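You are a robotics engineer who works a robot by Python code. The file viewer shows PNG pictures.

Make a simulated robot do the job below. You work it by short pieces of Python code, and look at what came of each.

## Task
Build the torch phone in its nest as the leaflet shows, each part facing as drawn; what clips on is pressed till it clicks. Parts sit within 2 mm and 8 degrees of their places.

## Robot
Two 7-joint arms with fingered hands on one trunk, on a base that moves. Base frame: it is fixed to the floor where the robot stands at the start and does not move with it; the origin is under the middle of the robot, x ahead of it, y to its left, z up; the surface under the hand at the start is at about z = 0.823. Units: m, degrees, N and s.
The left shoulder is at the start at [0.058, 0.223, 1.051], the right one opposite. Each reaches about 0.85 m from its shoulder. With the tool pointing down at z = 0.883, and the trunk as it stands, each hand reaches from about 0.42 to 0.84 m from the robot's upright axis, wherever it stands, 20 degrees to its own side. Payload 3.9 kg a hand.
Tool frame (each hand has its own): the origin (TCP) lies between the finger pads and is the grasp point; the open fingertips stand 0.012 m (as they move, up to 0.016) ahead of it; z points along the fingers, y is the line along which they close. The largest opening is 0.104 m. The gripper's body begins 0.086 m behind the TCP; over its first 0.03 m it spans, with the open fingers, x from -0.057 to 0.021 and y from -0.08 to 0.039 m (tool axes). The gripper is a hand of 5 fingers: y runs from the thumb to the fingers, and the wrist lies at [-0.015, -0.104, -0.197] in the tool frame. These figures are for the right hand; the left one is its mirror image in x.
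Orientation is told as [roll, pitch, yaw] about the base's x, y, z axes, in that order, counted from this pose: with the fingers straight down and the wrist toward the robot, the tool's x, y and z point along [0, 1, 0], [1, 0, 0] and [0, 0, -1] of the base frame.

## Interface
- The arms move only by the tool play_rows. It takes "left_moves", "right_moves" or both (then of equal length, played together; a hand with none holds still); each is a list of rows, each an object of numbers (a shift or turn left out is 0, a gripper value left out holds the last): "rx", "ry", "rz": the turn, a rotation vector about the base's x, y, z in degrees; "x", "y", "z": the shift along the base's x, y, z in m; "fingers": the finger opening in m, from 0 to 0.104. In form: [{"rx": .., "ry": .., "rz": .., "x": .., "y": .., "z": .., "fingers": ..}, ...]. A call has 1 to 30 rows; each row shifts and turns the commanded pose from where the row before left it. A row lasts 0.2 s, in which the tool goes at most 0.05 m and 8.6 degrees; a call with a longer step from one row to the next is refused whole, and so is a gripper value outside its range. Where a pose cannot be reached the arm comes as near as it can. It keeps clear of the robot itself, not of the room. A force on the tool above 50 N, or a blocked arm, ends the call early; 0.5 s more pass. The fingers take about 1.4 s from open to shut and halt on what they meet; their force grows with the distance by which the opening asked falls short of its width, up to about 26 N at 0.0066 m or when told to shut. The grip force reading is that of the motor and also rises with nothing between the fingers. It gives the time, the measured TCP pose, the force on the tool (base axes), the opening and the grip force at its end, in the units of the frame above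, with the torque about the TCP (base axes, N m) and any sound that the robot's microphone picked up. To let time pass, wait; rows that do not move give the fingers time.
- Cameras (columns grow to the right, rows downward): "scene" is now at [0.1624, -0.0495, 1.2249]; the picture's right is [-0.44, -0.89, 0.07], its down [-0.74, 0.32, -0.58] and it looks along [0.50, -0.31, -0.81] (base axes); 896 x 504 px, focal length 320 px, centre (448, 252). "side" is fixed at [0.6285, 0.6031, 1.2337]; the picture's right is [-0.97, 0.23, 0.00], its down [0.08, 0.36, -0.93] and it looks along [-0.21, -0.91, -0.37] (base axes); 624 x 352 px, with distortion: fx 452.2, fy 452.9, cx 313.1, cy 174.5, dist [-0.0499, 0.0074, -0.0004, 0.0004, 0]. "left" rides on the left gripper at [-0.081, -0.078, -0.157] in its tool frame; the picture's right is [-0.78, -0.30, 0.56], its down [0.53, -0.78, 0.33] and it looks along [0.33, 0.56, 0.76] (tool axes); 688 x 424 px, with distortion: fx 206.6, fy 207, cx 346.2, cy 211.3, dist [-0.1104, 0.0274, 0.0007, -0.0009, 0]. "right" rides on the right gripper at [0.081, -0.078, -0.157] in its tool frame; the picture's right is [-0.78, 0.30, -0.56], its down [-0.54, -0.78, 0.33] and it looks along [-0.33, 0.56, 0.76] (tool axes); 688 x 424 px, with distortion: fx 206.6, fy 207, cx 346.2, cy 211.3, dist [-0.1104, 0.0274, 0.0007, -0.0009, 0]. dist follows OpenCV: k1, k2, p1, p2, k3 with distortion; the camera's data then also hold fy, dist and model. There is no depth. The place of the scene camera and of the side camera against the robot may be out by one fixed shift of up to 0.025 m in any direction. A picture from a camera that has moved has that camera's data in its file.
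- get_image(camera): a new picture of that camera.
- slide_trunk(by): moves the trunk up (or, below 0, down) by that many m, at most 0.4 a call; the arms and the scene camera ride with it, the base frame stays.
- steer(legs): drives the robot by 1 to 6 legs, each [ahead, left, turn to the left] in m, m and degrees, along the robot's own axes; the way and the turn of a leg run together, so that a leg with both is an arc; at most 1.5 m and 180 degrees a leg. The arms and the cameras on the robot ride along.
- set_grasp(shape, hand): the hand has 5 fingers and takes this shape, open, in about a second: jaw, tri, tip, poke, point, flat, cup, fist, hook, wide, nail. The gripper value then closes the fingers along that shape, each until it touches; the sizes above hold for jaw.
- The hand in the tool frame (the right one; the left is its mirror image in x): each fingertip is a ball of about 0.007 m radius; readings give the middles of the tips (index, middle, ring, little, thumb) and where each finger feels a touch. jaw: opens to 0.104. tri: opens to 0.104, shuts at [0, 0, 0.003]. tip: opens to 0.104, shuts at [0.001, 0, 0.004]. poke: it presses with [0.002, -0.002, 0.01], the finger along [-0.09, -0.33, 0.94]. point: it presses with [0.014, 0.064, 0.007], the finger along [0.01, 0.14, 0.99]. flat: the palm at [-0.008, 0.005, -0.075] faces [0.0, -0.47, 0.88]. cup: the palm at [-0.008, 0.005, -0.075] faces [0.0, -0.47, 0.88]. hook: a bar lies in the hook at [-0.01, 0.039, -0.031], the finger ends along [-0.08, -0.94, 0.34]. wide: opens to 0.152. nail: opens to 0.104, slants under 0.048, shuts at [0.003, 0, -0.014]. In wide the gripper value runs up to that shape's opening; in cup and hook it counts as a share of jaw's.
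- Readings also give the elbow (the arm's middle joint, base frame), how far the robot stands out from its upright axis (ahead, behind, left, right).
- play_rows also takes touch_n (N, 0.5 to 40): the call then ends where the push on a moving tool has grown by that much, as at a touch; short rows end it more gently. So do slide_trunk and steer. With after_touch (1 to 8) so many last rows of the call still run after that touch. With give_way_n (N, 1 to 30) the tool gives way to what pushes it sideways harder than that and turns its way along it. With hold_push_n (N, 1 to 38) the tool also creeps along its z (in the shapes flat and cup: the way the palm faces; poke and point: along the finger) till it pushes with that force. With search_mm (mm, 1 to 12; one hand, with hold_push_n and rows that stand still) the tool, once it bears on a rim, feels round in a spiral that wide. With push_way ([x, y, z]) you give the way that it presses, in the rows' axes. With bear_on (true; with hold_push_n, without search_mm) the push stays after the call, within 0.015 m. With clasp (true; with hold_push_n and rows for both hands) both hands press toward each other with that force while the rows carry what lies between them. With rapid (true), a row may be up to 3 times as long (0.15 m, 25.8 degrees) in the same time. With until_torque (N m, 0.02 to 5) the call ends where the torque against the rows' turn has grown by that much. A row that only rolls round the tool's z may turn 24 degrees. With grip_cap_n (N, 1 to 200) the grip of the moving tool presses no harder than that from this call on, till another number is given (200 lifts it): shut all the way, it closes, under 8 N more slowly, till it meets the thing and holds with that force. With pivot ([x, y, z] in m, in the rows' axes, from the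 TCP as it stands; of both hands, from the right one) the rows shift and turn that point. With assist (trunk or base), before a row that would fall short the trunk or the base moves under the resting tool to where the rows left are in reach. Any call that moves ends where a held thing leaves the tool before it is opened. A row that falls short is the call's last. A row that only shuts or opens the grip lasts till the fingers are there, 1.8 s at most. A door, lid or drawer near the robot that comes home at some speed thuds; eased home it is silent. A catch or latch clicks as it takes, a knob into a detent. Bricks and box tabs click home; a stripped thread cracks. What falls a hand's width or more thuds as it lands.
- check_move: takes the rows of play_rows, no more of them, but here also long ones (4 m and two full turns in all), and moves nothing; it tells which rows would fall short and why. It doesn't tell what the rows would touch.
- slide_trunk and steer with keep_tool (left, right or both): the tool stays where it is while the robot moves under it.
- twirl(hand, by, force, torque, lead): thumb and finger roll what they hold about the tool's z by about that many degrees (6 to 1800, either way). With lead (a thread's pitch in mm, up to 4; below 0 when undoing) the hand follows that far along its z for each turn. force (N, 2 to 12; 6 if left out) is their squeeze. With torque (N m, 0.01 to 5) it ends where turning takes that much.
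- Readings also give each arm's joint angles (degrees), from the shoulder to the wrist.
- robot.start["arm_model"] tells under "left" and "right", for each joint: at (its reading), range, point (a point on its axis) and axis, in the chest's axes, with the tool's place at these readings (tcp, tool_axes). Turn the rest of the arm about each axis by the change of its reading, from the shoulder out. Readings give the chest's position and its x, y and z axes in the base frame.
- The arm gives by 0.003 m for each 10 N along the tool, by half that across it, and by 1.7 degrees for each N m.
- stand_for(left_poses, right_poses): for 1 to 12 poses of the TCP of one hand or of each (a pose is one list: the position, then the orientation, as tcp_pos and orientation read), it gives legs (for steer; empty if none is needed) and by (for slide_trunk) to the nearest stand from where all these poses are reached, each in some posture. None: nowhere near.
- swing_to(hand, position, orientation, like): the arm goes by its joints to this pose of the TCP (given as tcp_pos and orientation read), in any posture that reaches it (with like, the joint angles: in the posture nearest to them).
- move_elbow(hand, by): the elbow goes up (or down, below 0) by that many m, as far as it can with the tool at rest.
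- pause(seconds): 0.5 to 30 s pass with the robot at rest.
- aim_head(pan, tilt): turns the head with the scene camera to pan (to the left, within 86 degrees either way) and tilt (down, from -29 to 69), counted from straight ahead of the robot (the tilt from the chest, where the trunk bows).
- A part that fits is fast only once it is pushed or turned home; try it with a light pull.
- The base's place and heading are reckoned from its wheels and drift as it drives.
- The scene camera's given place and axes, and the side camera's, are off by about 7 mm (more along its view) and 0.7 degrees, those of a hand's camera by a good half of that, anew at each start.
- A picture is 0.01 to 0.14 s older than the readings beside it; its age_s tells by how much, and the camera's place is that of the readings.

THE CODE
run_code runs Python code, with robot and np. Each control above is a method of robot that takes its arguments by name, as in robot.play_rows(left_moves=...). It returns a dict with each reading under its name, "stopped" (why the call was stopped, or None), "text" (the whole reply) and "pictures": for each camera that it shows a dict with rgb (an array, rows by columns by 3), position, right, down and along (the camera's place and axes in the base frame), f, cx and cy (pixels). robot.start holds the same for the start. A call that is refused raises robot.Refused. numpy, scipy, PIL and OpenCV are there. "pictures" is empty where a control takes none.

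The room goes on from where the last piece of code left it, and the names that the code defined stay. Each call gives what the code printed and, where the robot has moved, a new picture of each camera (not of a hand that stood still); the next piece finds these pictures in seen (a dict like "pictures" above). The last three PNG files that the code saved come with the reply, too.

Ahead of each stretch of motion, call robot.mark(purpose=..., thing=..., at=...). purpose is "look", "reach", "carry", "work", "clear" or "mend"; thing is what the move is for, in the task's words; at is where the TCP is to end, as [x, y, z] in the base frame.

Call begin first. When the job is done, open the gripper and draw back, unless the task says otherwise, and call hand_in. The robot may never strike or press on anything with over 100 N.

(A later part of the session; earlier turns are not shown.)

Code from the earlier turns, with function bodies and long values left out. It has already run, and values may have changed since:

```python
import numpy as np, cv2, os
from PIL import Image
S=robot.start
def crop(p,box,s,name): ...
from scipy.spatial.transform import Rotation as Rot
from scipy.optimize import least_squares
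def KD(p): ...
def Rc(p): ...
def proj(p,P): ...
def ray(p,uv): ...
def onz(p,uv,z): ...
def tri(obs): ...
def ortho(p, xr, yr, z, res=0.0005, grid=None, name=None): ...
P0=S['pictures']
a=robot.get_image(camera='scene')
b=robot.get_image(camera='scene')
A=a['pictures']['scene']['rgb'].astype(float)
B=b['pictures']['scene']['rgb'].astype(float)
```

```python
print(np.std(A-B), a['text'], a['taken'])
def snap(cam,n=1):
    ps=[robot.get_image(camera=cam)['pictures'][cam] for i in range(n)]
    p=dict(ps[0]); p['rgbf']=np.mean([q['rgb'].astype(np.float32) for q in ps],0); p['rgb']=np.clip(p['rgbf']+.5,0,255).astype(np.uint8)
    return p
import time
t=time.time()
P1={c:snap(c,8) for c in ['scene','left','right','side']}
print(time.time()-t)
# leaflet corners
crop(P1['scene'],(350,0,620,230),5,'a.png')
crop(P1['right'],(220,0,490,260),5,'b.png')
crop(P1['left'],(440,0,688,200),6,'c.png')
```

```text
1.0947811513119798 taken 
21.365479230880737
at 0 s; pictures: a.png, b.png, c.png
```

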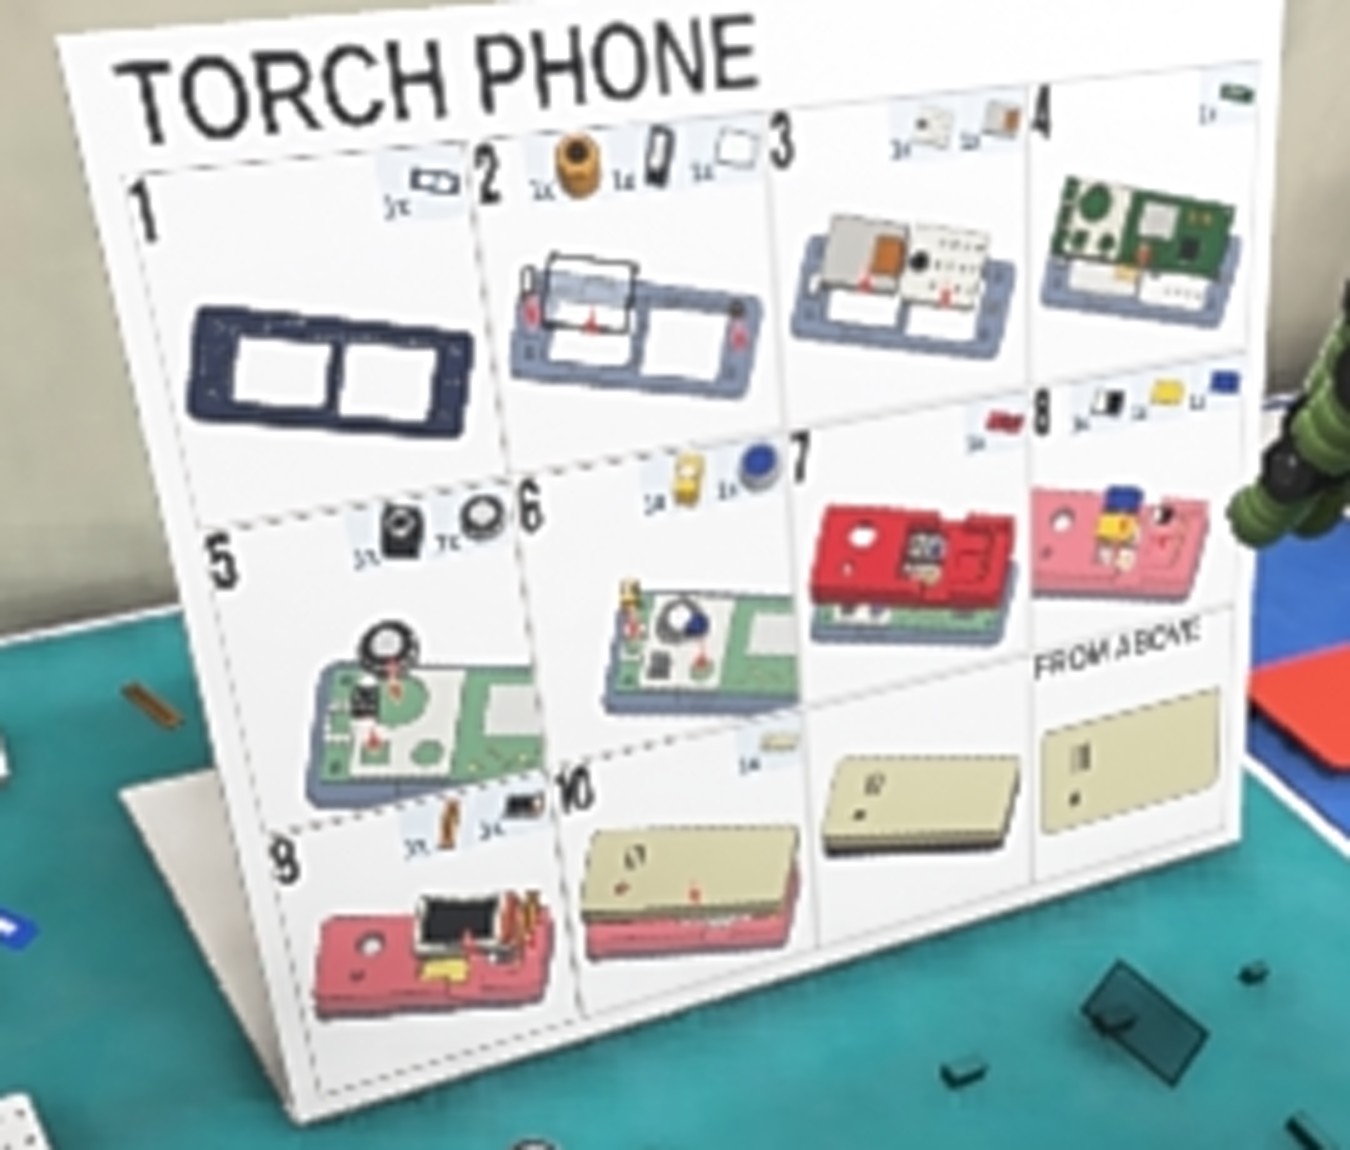

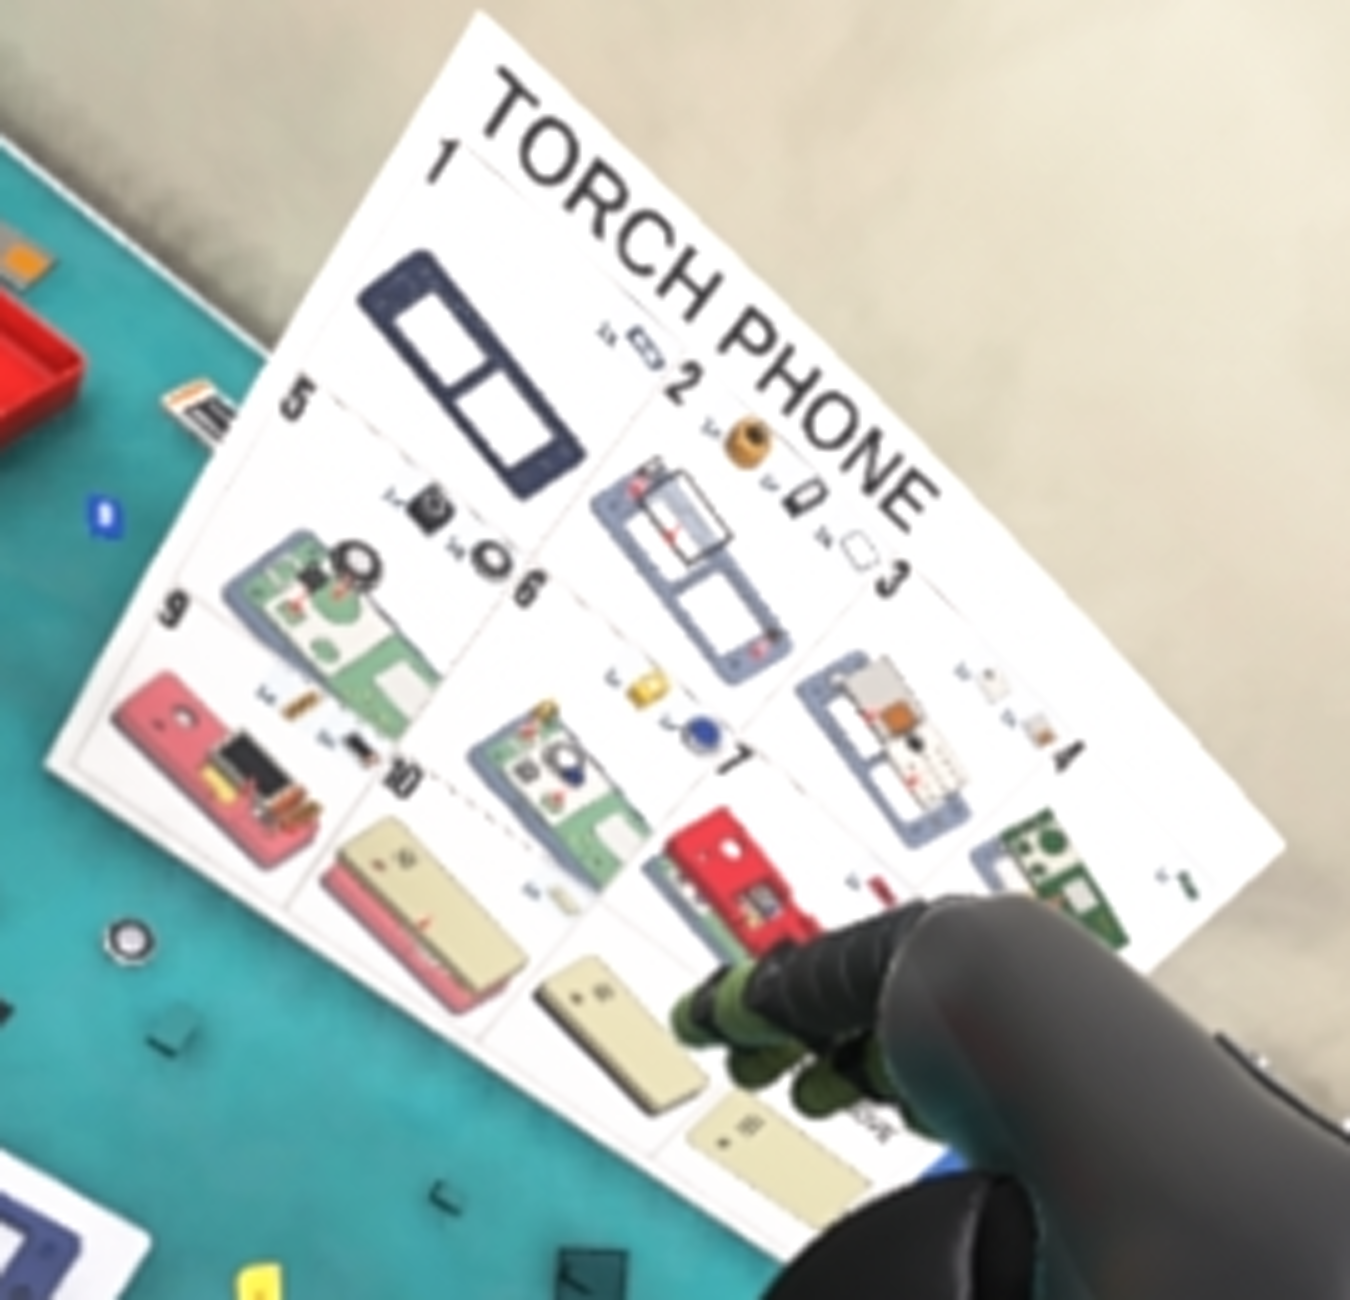

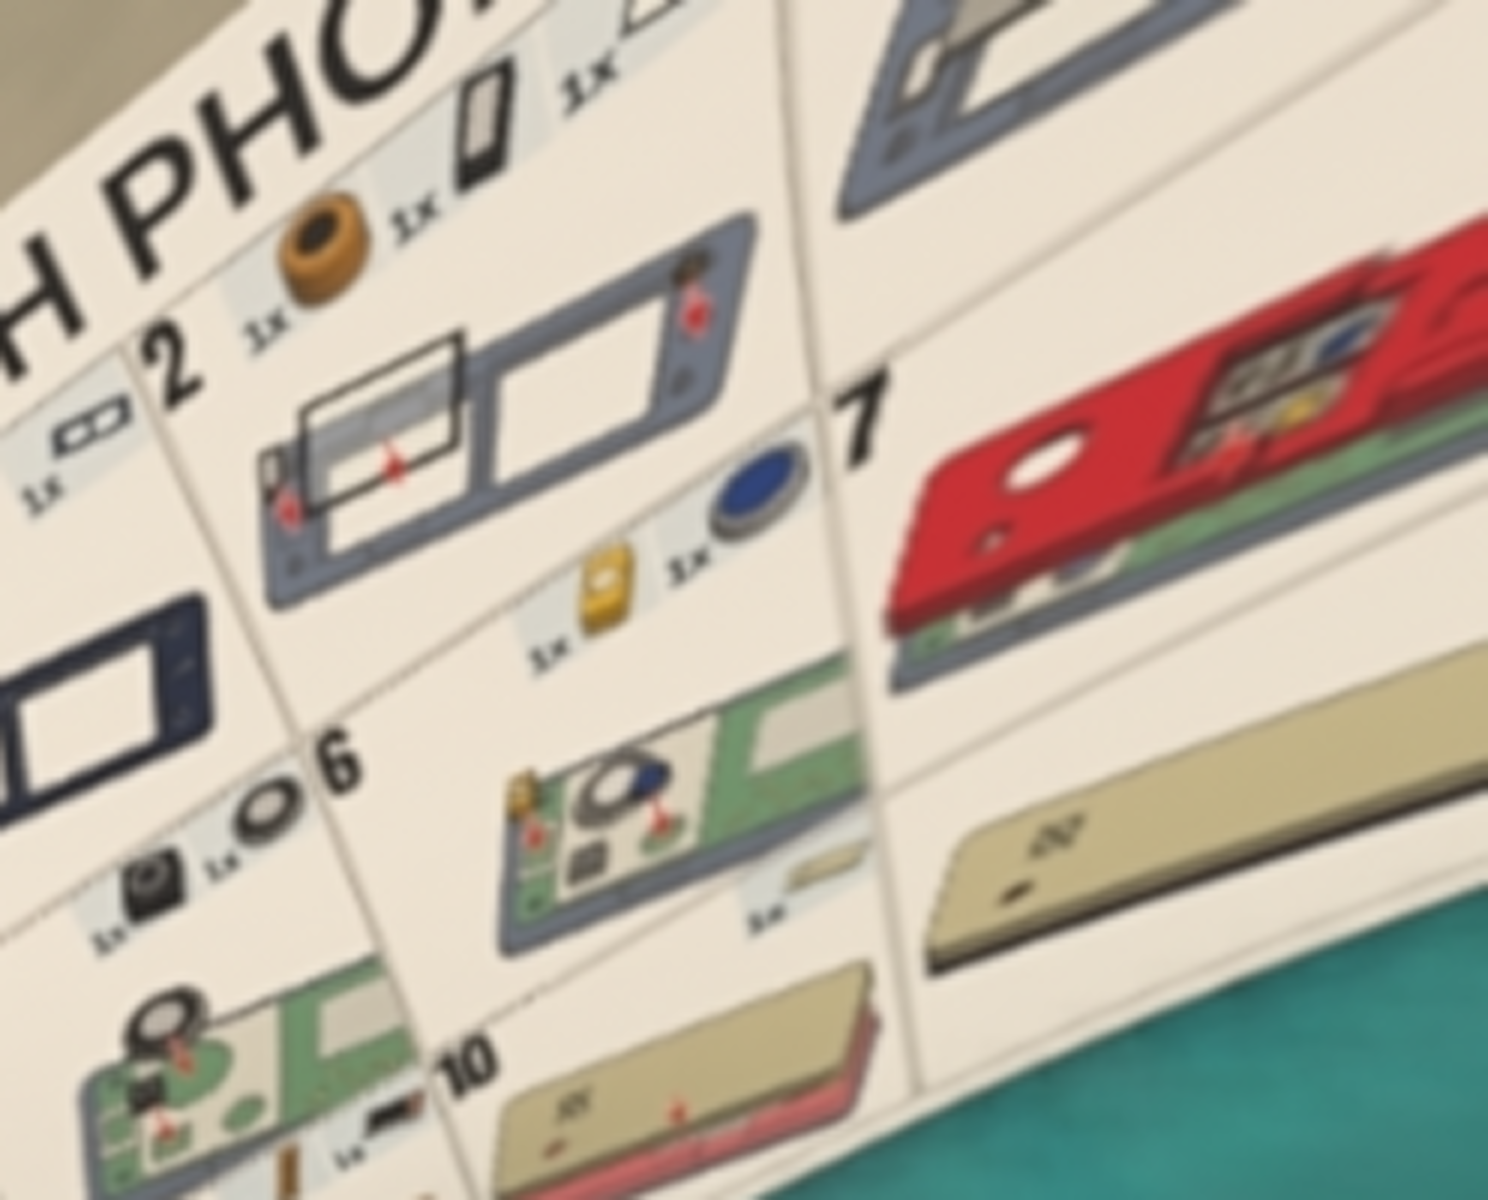

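```python
sc,lf,rt,sd=[P1[k] for k in ['scene','left','right','side']]
TL=tri([(rt,np.array([220+478/5,8/5])),(lf,np.array([350+55/4,388/4]))]);print(TL)
TL2=tri([(sc,np.array([350+57/5,35/5])),(rt,np.array([220+478/5,8/5])),(sd,np.array([205.5,63]))]);print(TL2)
BL=tri([(rt,np.array([220+45/5,767/5])),(lf,np.array([350+460/4,1007/4]))]);print(BL)
print(onz(rt,np.array([220+45/5,767/5]),0.823),onz(lf,np.array([350+460/4,1007/4]),0.823),onz(sc,np.array([350+298/5,1122/5]),0.823),onz(sc,np.array([350+1240/5,838/5]),0.823))
TR=tri([(rt,np.array([220+1287/5,845/5])),(sd,np.array([178.5,41]))]);print(TR)
def planeview(p,O,U,V,w,h,res):
    u,v=np.meshgrid(np.arange(0,w,res),np.arange(0,h,res))
    uv=np.nan_to_num(proj(p,O+u[...,None]*U+v[...,None]*V),nan=-10).astype(np.float32)
    return cv2.remap(p['rgb'],uv[...,0],uv[...,1],cv2.INTER_LANCZOS4)
O=TL[0]; V=BL[0]-TL[0]; h=np.linalg.norm(V); V/=h; U=np.array([-0.01,-1,0]); print(h,V)
Image.fromarray(planeview(sc,O+np.array([-0.01,0.03,0]),U,V,0.45,h+0.02,0.0003)).save('a.png')
Image.fromarray(planeview(lf,O,U,V,0.43,h+0.01,0.0003)).save('b.png')
ortho(lf,(0.2,0.9),(-0.6,0.25),0.823,0.0006,0.05,'c.png');
```

```text
(array([ 0.66912706, -0.18776767,  1.07582251]), [array([ 0.09, -0.03]), array([-0.  ,  0.13])])
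(array([ 0.62627137, -0.18816367,  1.09970773]), [array([  9.62, -24.21]), array([ -3.96, -13.77]), array([ 3.07, 18.72])])
(array([ 0.49732094, -0.18895136,  0.81816868]), [array([-2.31, -0.11]), array([ 0.96, -2.18])])
[ 0.49719956 -0.19365201  0.823     ] [ 0.49381309 -0.18536462  0.823     ] [ 0.48590769 -0.17211069  0.823     ] [ 0.47925714 -0.58027236  0.823     ]
(array([ 0.68484067, -0.64502191,  1.10208088]), [array([11.95, -7.49]), array([ 4.25, 11.02])])
0.3096840918264528 [-0.55477865 -0.00382224 -0.83198921]
at 0 s; pictures: a.png, b.png, c.png
```

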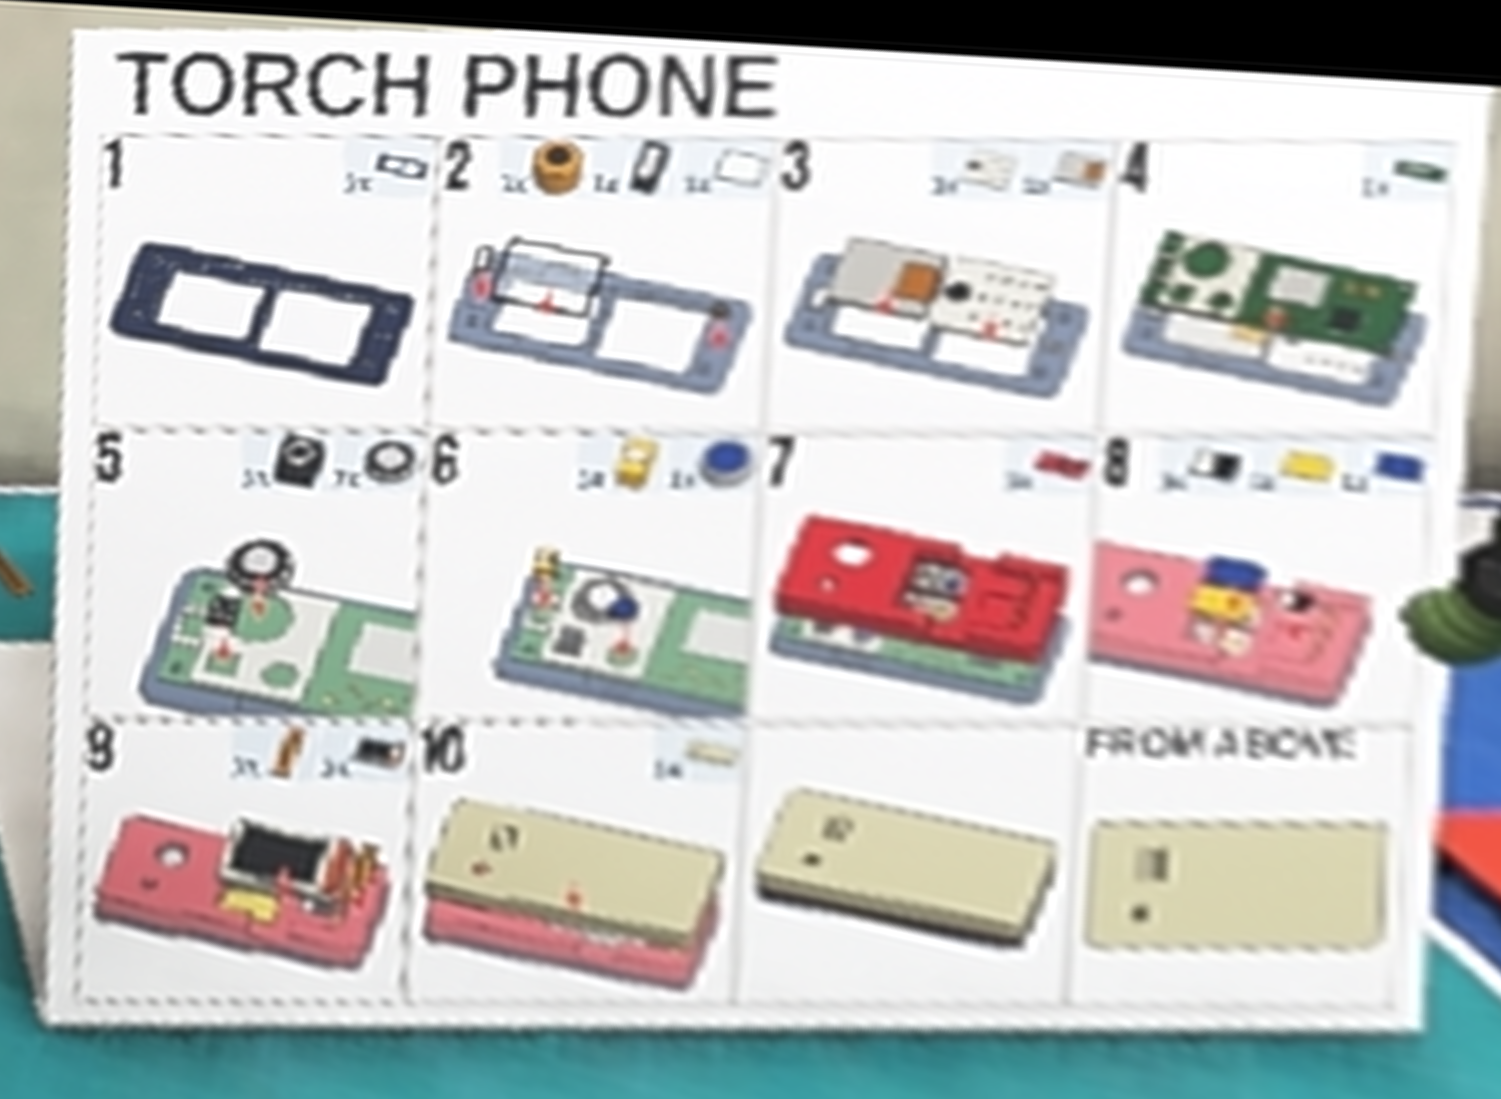

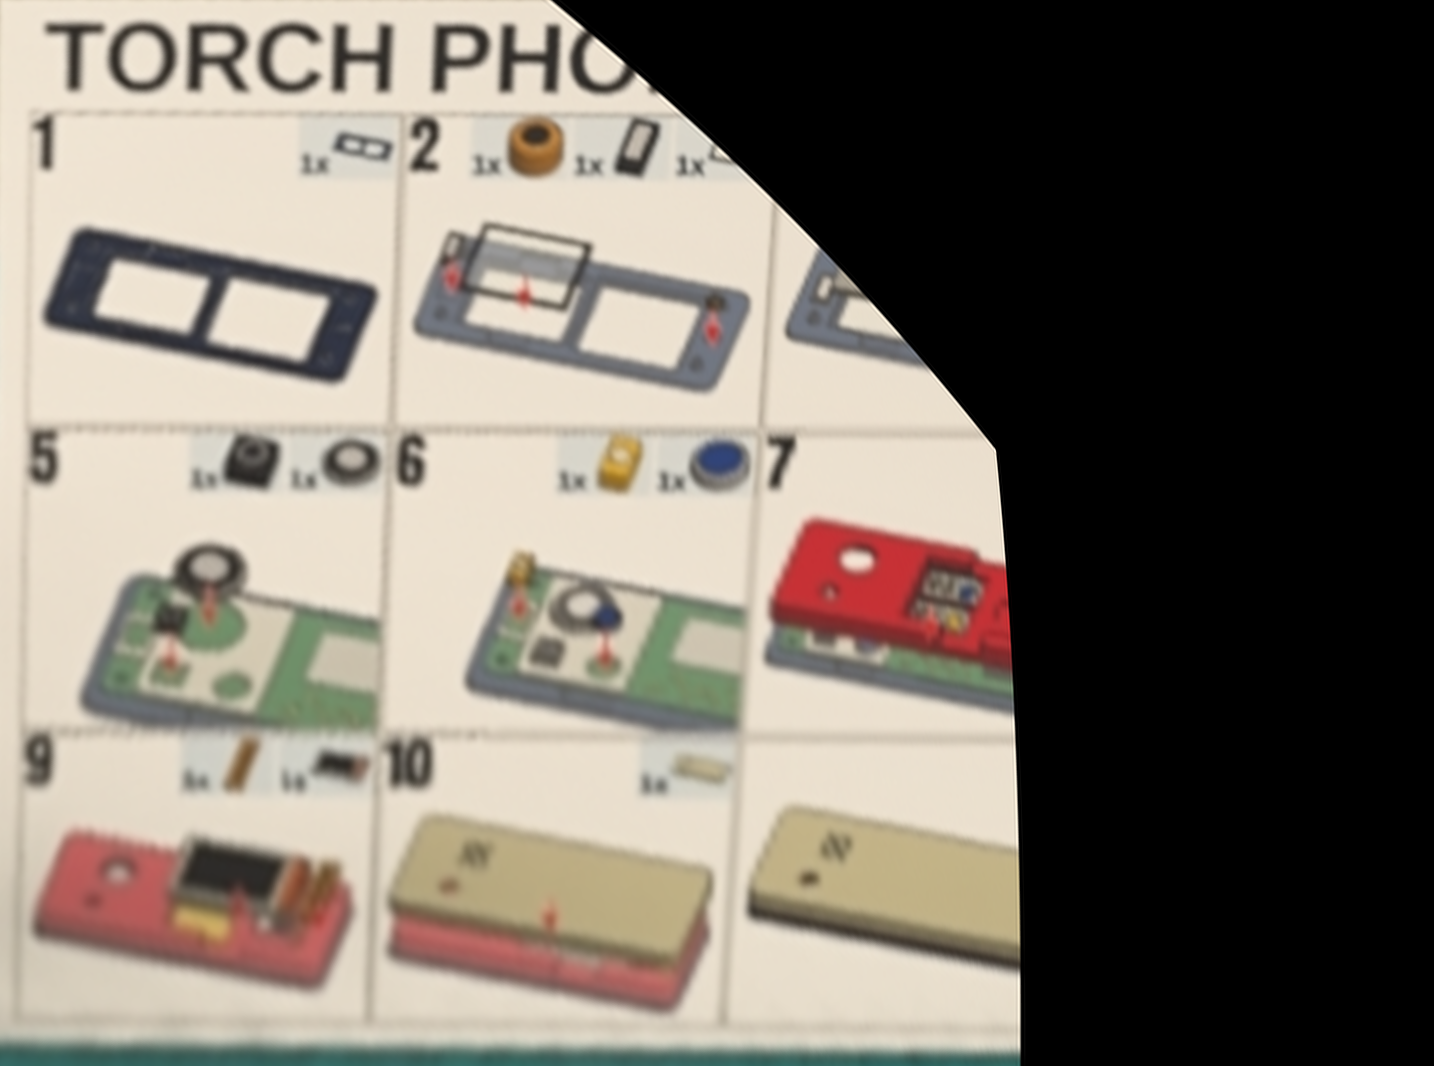

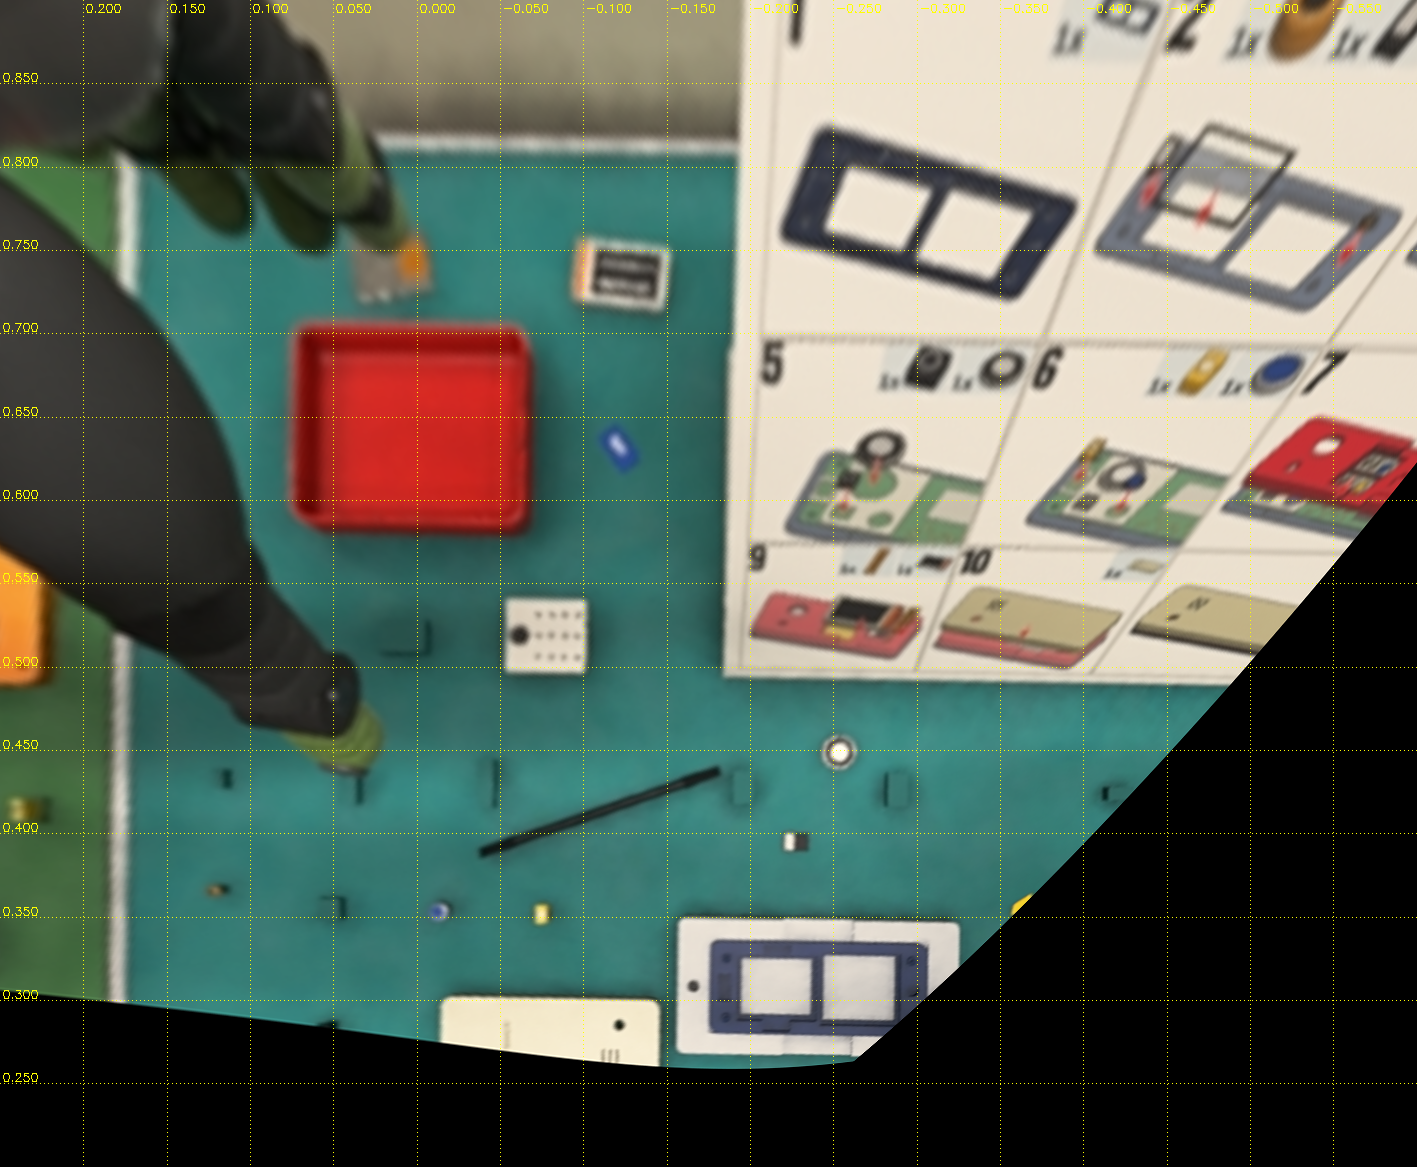

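```python
AM=S['arm_model']
R0=np.array([[0,1,0],[1,0,0],[0,0,-1.]]).T   # columns tool x,y,z
def ori2R(o): return Rot.from_euler('xyz',o,degrees=True).as_matrix()@R0
def R2ori(R): return Rot.from_matrix(R@R0.T).as_euler('xyz',degrees=True)
def fk_chest(h,q):
    m=AM[h]; R=np.eye(3); t=np.zeros(3); pts=[];axs=[]
    for i in range(7):
        a=np.array(m['axis'][i]);a=a/np.linalg.norm(a);p=np.array(m['point'][i])
        pts.append(R@p+t);axs.append(R@a)
        Ri=Rot.from_rotvec(a*np.radians(q[i]-m['at'][i])).as_matrix()
        t=R@(p-Ri@p)+t; R=R@Ri
    return R@np.array(m['tcp'])+t, R@np.array(m['tool_axes']).T, np.array(pts),np.array(axs)
def fk(h,q,ch):
    c,A=ch; p,R,pts,axs=fk_chest(h,q)
    return c+A@p, A@R, pts@A.T+c, axs@A.T
def chest(r): return np.array(r['chest position']),np.array(r['chest axes']).T
for h in ['left','right']:
    p,R,pts,axs=fk(h,S[h+'_joint angles'],chest(S)); print(p,S[h+'_tcp_pos'],R2ori(R)); print(np.round(pts,3))
for nm,L,Rr in [('nest both',[[0.31,-0.245,0.84,0,0,0]],[[0.31,-0.245,0.84,0,0,0]]),
  ('near all',[[0.31,-0.19,0.84,0,0,0],[0.31,-0.29,0.84,0,0,0],[0.37,0.12,0.83,0,0,0],[0.28,0.05,0.83,0,0,0],[0.52,-0.08,0.83,0,0,0]],[[0.31,-0.19,0.84,0,0,0],[0.30,-0.56,0.83,0,0,0],[0.42,-0.5,0.83,0,0,0]]),
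  ('with far',[[0.31,-0.19,0.84,0,0,0],[0.31,-0.29,0.84,0,0,0],[0.37,0.12,0.83,0,0,0],[0.28,0.05,0.83,0,0,0],[0.74,0.01,0.82,0,0,0],[0.74,-0.12,0.82,0,0,0]],[[0.31,-0.19,0.84,0,0,0],[0.30,-0.56,0.83,0,0,0],[0.42,-0.5,0.83,0,0,0]])]:
    r=robot.stand_for(left_poses=L,right_poses=Rr); print(nm,r)
```

```text
[ 0.49410611 -0.09185863  1.07990778] [0.4961, -0.0948, 1.0788] [-0.02539438  0.06950624 -0.02456024]
[[ 0.058  0.154  1.051]
 [ 0.058  0.223  1.051]
 [ 0.154  0.216  1.069]
 [ 0.376  0.181  1.119]
 [ 0.394  0.099  1.171]
 [ 0.39  -0.077  1.277]
 [ 0.423 -0.077  1.233]]
[ 0.33308889 -0.38561968  1.06475791] [0.3327, -0.3885, 1.0624] [-0.10157144 -0.05288726 -0.02267857]
[[ 0.058 -0.153  1.051]
 [ 0.058 -0.223  1.051]
 [ 0.019 -0.302  1.094]
 [-0.055 -0.491  1.203]
 [ 0.038 -0.472  1.231]
 [ 0.228 -0.4    1.262]
 [ 0.262 -0.4    1.218]]
nest both {'stopped': None, 'text': 'legs: [[0.0, 0.0, -15.0]]\nby: 0.1', 'legs': [[0.0, 0.0, -15.0]], 'by': 0.1, 'pictures': {}}
near all {'stopped': None, 'text': 'legs: [[-0.075, -0.15, 0.0]]\nby: 0.1', 'legs': [[-0.075, -0.15, 0.0]], 'by': 0.1, 'pictures': {}}
with far {'stopped': None, 'text': 'legs: [[0.075, -0.15, 0.0], [0.0, 0.0, -30.0]]\nby: 0.2', 'legs': [[0.075, -0.15, 0.0], [0.0, 0.0, -30.0]], 'by': 0.2, 'pictures': {}}
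at 0 s; pictures: scene, side
```

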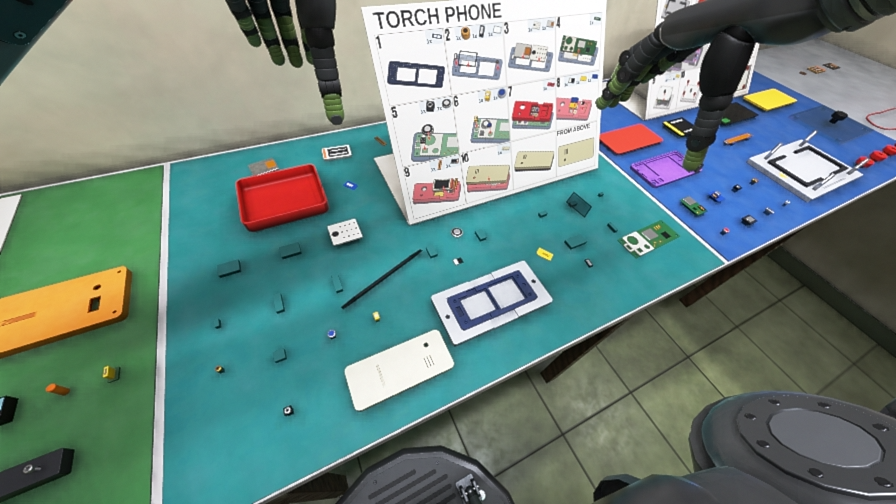

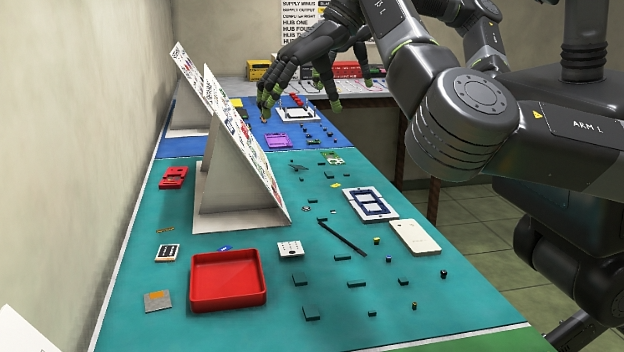

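```python
print('legs',onz(sc,np.array([[548,380.],[686,304],[680,310],[780,380]]),0.0))
print('side legs',onz(sd,np.array([[431,232.],[398,192]]),0.0))
def ik(h,P,R,ch,q0,w=0.02,qref=None):
    lo,hi=np.array(AM[h]['range']).T
    qref=np.array(q0 if qref is None else qref,float)
    def f(q):
        p,Rr,_,_=fk(h,q,ch)
        return np.r_[(p-P)*1000,np.degrees(Rot.from_matrix(Rr@R.T).as_rotvec())*3,w*(q-qref)]
    s=least_squares(f,np.clip(q0,lo+1.1,hi-1.1),bounds=(lo+1,hi-1))
    e=f(s.x); return s.x,np.linalg.norm(e[:3]),np.linalg.norm(e[3:6])/3
for bx,by,dz in [(-0.12,-0.22,0.0),(-0.12,-0.22,0.08),(-0.08,-0.22,0.08)]:
    c,A=chest(S); c=c+[bx,by,dz]
    if dz>0: A=np.eye(3)
    print('stand',bx,by,dz)
    for h,P,yaw in [('left',(0.37,0.12,0.83),0),('left',(0.37,0.12,0.83),-45),('left',(0.31,-0.29,0.835),0),('left',(0.31,-0.29,0.835),-45),('left',(0.31,-0.19,0.835),-90),('left',(0.52,-0.08,0.83),0),('left',(0.28,-0.08,0.83),90),('left',(0.28,0.05,0.83),0),
                    ('right',(0.31,-0.19,0.835),0),('right',(0.31,-0.19,0.835),90),('right',(0.31,-0.43,0.83),90),('right',(0.30,-0.56,0.83),0),('right',(0.42,-0.5,0.83),90),('right',(0.31,-0.24,0.835),-90)]:
        q,e,er=ik(h,np.array(P),ori2R([0,0,yaw]),(c,A),np.array([50,50,-40,90,70,-60,40.]))
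        print(h,P,yaw,np.round(q),round(e,1),round(er,1),np.round(fk(h,q,(c,A))[2][3],2))
```

```text
legs [[ 0.23731331 -0.60758725  0.        ]
 [ 0.23211939 -1.38706807  0.        ]
 [ 0.22304858 -1.33542877  0.        ]
 [-0.16601796 -1.46071608  0.        ]]
side legs [[-0.53197455 -1.43439588  0.        ]
 [-0.57293529 -2.00136918  0.        ]]
stand -0.12 -0.22 0.0
left (0.37, 0.12, 0.83) 0 [ 51.  72. -38. 119.  56. -72.  42.] 0.0 0.0 [0.02 0.31 0.98]
left (0.37, 0.12, 0.83) -45 [ 48.  70. -31. 104.  90. -68. -22.] 0.0 0.0 [0.03 0.31 0.97]
left (0.31, -0.29, 0.835) 0 [  76.    4.  -73.  112.   32. -114.   85.] 0.0 0.0 [0.24 0.01 0.92]
left (0.31, -0.29, 0.835) -45 [ 73.  15. -66. 115.  46. -86.  40.] 0.0 0.0 [0.23 0.07 0.91]
left (0.31, -0.19, 0.835) -90 [ 68.  31. -53. 109.  84. -81. -23.] 0.0 0.0 [0.19 0.16 0.91]
left (0.52, -0.08, 0.83) 0 [ 75.  28. -57.  87.  39. -83.  46.] 0.0 0.0 [0.21 0.14 0.94]
left (0.28, -0.08, 0.83) 90 [ 139.    4. -138.  114.  115.  -78.  171.] 0.0 0.0 [0.2  0.01 1.25]
left (0.28, 0.05, 0.83) 0 [ 46.  74. -38. 141.  50. -81.  60.] 0.0 0.0 [0.01 0.31 0.98]
right (0.31, -0.19, 0.835) 0 [  75.   11.  -71.  118.   33. -114.   83.] 0.0 0.0 [ 0.24 -0.48  0.92]
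right (0.31, -0.19, 0.835) 90 [ 71.  22. -58. 105.  79. -80. -18.] 0.0 0.0 [ 0.22 -0.55  0.91]
right (0.31, -0.43, 0.83) 90 [ 54.  53. -34. 109.  98. -88. -46.] 0.0 0.0 [ 0.09 -0.7   0.92]
right (0.3, -0.56, 0.83) 0 [ 47.  88. -42. 133.  58. -62.  52.] 0.0 0.0 [-0.04 -0.77  1.04]
right (0.42, -0.5, 0.83) 90 [ 67.  44. -36.  75.  94. -98. -66.] 0.0 0.0 [ 0.15 -0.66  0.93]
right (0.31, -0.24, 0.835) -90 [ 127.   -7. -124.   91.  116.  -93.  171.] 0.0 0.0 [ 0.23 -0.39  1.19]
stand -0.12 -0.22 0.08
left (0.37, 0.12, 0.83) 0 [ 35.  71. -47. 116.  46. -60.  46.] 0.0 0.0 [0.02 0.31 1.05]
left (0.37, 0.12, 0.83) -45 [ 33.  69. -39. 101.  88. -55. -27.] 0.0 0.0 [0.02 0.31 1.04]
left (0.31, -0.29, 0.835) 0 [  53.    6.  -76.  109.   18. -107.   81.] 0.0 0.0 [0.2  0.01 0.94]
left (0.31, -0.29, 0.835) -45 [ 54.  18. -72. 112.  36. -77.  38.] 0.0 0.0 [0.2  0.08 0.96]
left (0.31, -0.19, 0.835) -90 [ 52.  33. -60. 106.  79. -71. -29.] 0.0 0.0 [0.17 0.17 0.97]
left (0.52, -0.08, 0.83) 0 [ 58.  28. -61.  84.  34. -74.  48.] 0.0 0.0 [0.2  0.14 0.99]
left (0.28, -0.08, 0.83) 90 [  82.   24. -101.  109.   77. -114.  171.] 9.0 5.8 [0.24 0.12 1.09]
left (0.28, 0.05, 0.83) 0 [ 27.  73. -48. 137.  32. -70.  65.] 0.0 0.0 [0.   0.31 1.05]
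right (0.31, -0.19, 0.835) 0 [  51.   12.  -74.  115.   18. -106.   78.] 0.0 0.0 [ 0.19 -0.49  0.94]
right (0.31, -0.19, 0.835) 90 [ 55.  24. -65. 102.  75. -70. -24.] 0.0 0.0 [ 0.19 -0.56  0.97]
right (0.31, -0.43, 0.83) 90 [ 38.  54. -42. 106.  94. -76. -54.] 0.0 0.0 [ 0.07 -0.7   0.99]
right (0.3, -0.56, 0.83) 0 [ 30.  84. -52. 129.  40. -53.  59.] 0.0 0.0 [-0.03 -0.77  1.1 ]
right (0.42, -0.5, 0.83) 90 [ 50.  43. -40.  72.  93. -89. -74.] 0.0 0.0 [ 0.14 -0.66  0.99]
right (0.31, -0.24, 0.835) -90 [  84.    1. -102.   85.   83. -114.  171.] 7.2 4.4 [ 0.26 -0.43  1.1 ]
stand -0.08 -0.22 0.08
left (0.37, 0.12, 0.83) 0 [ 31.  78. -48. 123.  43. -56.  53.] 0.0 0.0 [0.03 0.32 1.08]
left (0.37, 0.12, 0.83) -45 [ 31.  78. -44. 109.  91. -47. -25.] 0.0 0.0 [0.03 0.32 1.08]
left (0.31, -0.29, 0.835) 0 [  51.    5.  -78.  115.   16. -112.   84.] 0.0 0.0 [0.24 0.01 0.93]
left (0.31, -0.29, 0.835) -45 [ 52.  18. -74. 119.  33. -82.  43.] 0.0 0.0 [0.23 0.08 0.94]
left (0.31, -0.19, 0.835) -90 [ 50.  36. -62. 115.  76. -70. -23.] 0.0 0.0 [0.2  0.18 0.97]
left (0.52, -0.08, 0.83) 0 [ 55.  32. -60.  95.  32. -78.  53.] 0.0 0.0 [0.22 0.16 0.98]
left (0.28, -0.08, 0.83) 90 [  80.   28.  -99.  115.   78. -114.  171.] 16.8 10.8 [0.27 0.14 1.08]
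left (0.28, 0.05, 0.83) 0 [ 30.  80. -56. 143.  29. -67.  71.] 2.9 0.8 [0.03 0.32 1.08]
right (0.31, -0.19, 0.835) 0 [  49.   11.  -76.  121.   15. -112.   82.] 0.0 0.0 [ 0.23 -0.49  0.93]
right (0.31, -0.19, 0.835) 90 [ 54.  27. -68. 111.  71. -69. -17.] 0.0 0.0 [ 0.23 -0.57  0.97]
right (0.31, -0.43, 0.83) 90 [ 34.  60. -42. 114.  94. -72. -51.] 0.0 0.0 [ 0.09 -0.72  1.  ]
right (0.3, -0.56, 0.83) 0 [ 32.  91. -60. 135.  35. -49.  67.] 0.0 0.0 [-0.01 -0.77  1.14]
right (0.42, -0.5, 0.83) 90 [ 44.  49. -38.  83.  95. -87. -70.] 0.0 0.0 [ 0.14 -0.68  0.99]
right (0.31, -0.24, 0.835) -90 [  84.    1. -103.   89.   87. -114.  171.] 15.8 9.9 [ 0.3  -0.43  1.1 ]
at 0 s; pictures: none, as the robot has not moved
```

```python
LOG=[]
def keep(r):
    global last
    last=r; LOG.append({k:v for k,v in r.items() if k!='pictures'}); return r
robot.mark(purpose='reach',thing='microphone',at=[0.37,0.12,0.84])
r=keep(robot.steer(legs=[[-0.12,-0.22,0]])); print(r['stopped'],r['robot x, y, heading'])
r=keep(robot.slide_trunk(by=0.1))
r=keep(robot.aim_head(pan=0,tilt=55)); print(r['text'])
```

```text
None [-0.1195, -0.2186, 0.1]
time_s: 5.7
left_tcp_pos: [0.3763, -0.3076, 1.1787]
left_orientation: [0.1, -0.1, 0.2]
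left_force: [0.2, -0.4, -0.3]
left_torque: [0.0, 0.04, 0.03]
left_finger_gap: 0.1036
left_gripper_force: 0.0
left_shape: jaw
left_fingertips: [[-0.0057, 0.0591, 0.0033], [0.0107, 0.0593, 0.004], [0.0278, 0.0597, 0.0004], [0.0436, 0.0565, -0.0194], [-0.0001, -0.0585, 0.0028]]
left_joint angles: [97.8, -7.5, -52.7, 76.5, 44.3, -115.4, 62.0]
left_elbow: [0.224, -0.0493, 1.198]
right_tcp_pos: [0.2143, -0.6032, 1.1611]
right_orientation: [0.3, 0.1, 0.2]
right_force: [-0.1, 0.7, -0.2]
right_torque: [-0.02, 0.0, -0.03]
right_finger_gap: 0.1035
right_gripper_force: 0.0
right_shape: jaw
right_fingertips: [[0.0063, 0.0577, 0.0028], [-0.0108, 0.0594, 0.0041], [-0.0279, 0.0593, -0.0002], [-0.0427, 0.0573, -0.0189], [-0.0001, -0.0592, 0.0018]]
right_joint angles: [39.5, 109.7, -4.2, 122.6, 104.6, -75.8, 30.3]
right_elbow: [-0.1422, -0.7489, 1.2594]
trunk travel left (down, up): [-0.275, 0.116]
robot x, y, heading: [-0.1194, -0.2186, 0.1]
stands out: [0.571, 0.382, 0.282, 0.612]
chest position: [-0.1354, -0.2188, 1.1593]
chest axes: [[0.9987, 0.0035, -0.0515], [-0.0034, 1.0, 0.0025], [0.0515, -0.0023, 0.9987]]
head pan, tilt: [0.0, 55.0]
at 6 s; pictures: scene, right, left, side
```

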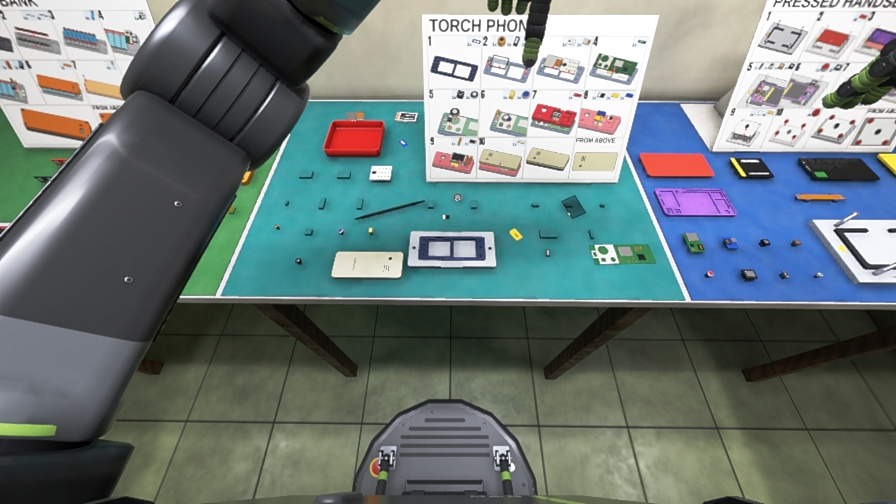

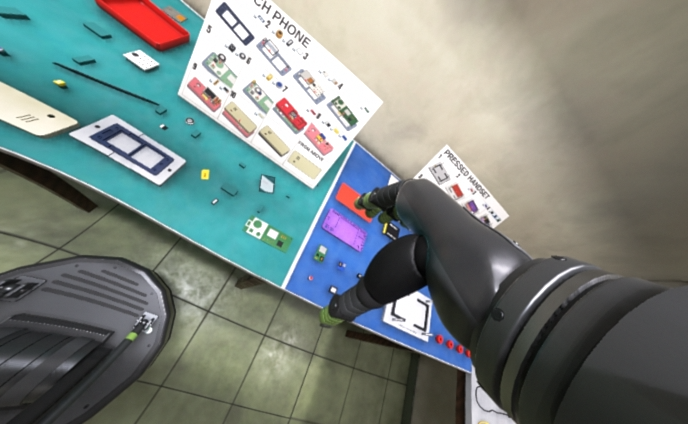

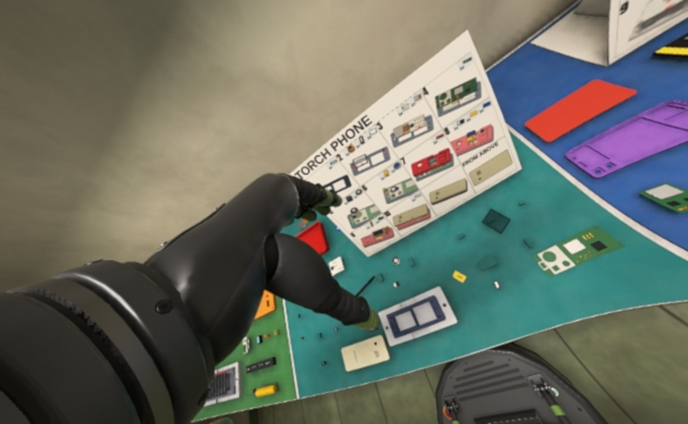

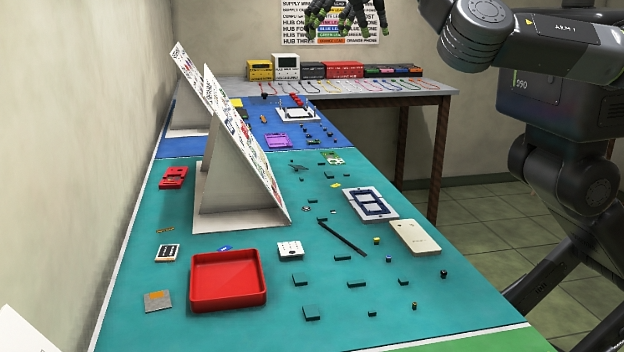

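```python
def pose(h,r=None):
    r=r or last
    return np.array(r[h+'_tcp_pos']),ori2R(r[h+'_orientation'])
for h in ['left','right']:
    for r,p in [(S,S['pictures'][h]),(S,P1[h]),(last,seen[h])]:
        t,R=pose(h,r); print(h,np.round(R.T@(p['position']-t),4),np.round(Rc(p)@R,4).tolist())
def mkrows(p0,R0_,way,g0=None,vmax=0.035,wmax=7.0):
    """way: list of (pos,R,grip or None); one smooth polyline"""
    rows=[];p=np.array(p0,float);R=R0_;g=g0
    for (p1,R1,g1) in way:
        p1=np.array(p1,float); d=p1-p; rv=np.degrees(Rot.from_matrix(R1@R.T).as_rotvec())
        n=max(1,int(np.ceil(max(np.linalg.norm(d)/vmax,np.linalg.norm(rv)/wmax))))
        for i in range(n):
            row=dict(x=d[0]/n,y=d[1]/n,z=d[2]/n,rx=rv[0]/n,ry=rv[1]/n,rz=rv[2]/n)
            if g1 is not None: row['fingers']=float(g1)
            rows.append({k:float(v) for k,v in row.items()})
        p,R=p1,R1
    return rows
def Y(yaw,pitch=0,roll=0): return ori2R([roll,pitch,yaw])
t,R=pose('left')
rows=mkrows(t,R,[((0.34,-0.2,0.95),Y(-20),None),((0.37,0.12,0.9),Y(-30),None),((0.37,0.12,0.83),Y(-30),None),((0.37,0.12,0.88),Y(-30),None),((0.31,-0.29,0.87),Y(-30),None)],vmax=1,wmax=90)
print(robot.check_move(left_moves=rows)['text'])
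t,R=pose('right')
rows=mkrows(t,R,[((0.31,-0.43,0.95),Y(90),None),((0.31,-0.43,0.83),Y(90),None),((0.31,-0.19,0.85),Y(90),None),((0.42,-0.5,0.83),Y(20),None),((0.31,-0.22,0.83),Y(0),None)],vmax=1,wmax=100)
print(robot.check_move(right_moves=rows)['text'])
ortho(seen['left'],(0.2,0.6),(-0.62,0.0),0.823,0.0005,0.05,'a.png');
ortho(seen['right'],(0.2,0.6),(-0.62,0.0),0.823,0.0005,0.05,'b.png');
```

```text
left [-0.0826 -0.0808 -0.1588] [[-0.777, -0.2946, 0.5563], [0.5336, -0.7771, 0.3338], [0.334, 0.5562, 0.761]]
left [-0.0826 -0.0808 -0.1588] [[-0.777, -0.2946, 0.5563], [0.5336, -0.7771, 0.3338], [0.334, 0.5562, 0.761]]
left [-0.0822 -0.0794 -0.1577] [[-0.7757, -0.2961, 0.5574], [0.5352, -0.7766, 0.3324], [0.3344, 0.5561, 0.7608]]
right [ 0.0831 -0.0772 -0.1573] [[-0.7744, 0.2973, -0.5585], [-0.5361, -0.7771, 0.3297], [-0.3359, 0.5548, 0.7612]]
right [ 0.0831 -0.0772 -0.1573] [[-0.7744, 0.2973, -0.5585], [-0.5361, -0.7771, 0.3297], [-0.3359, 0.5548, 0.7612]]
right [ 0.0823 -0.0769 -0.1575] [[-0.7764, 0.2939, -0.5575], [-0.5326, -0.7789, 0.3312], [-0.3368, 0.5541, 0.7613]]
every row is in reach
left fingertips at the last pose, as now bent (base frame): [[0.356, -0.324, 0.868], [0.365, -0.31, 0.867], [0.374, -0.296, 0.871], [0.379, -0.281, 0.89], [0.257, -0.26, 0.869]]
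every row is in reach
right fingertips at the last pose, as now bent (base frame): [[0.368, -0.213, 0.829], [0.369, -0.23, 0.828], [0.369, -0.247, 0.832], [0.367, -0.261, 0.851], [0.251, -0.219, 0.83]]
at 6 s; pictures: scene, side, a.png, b.png
```

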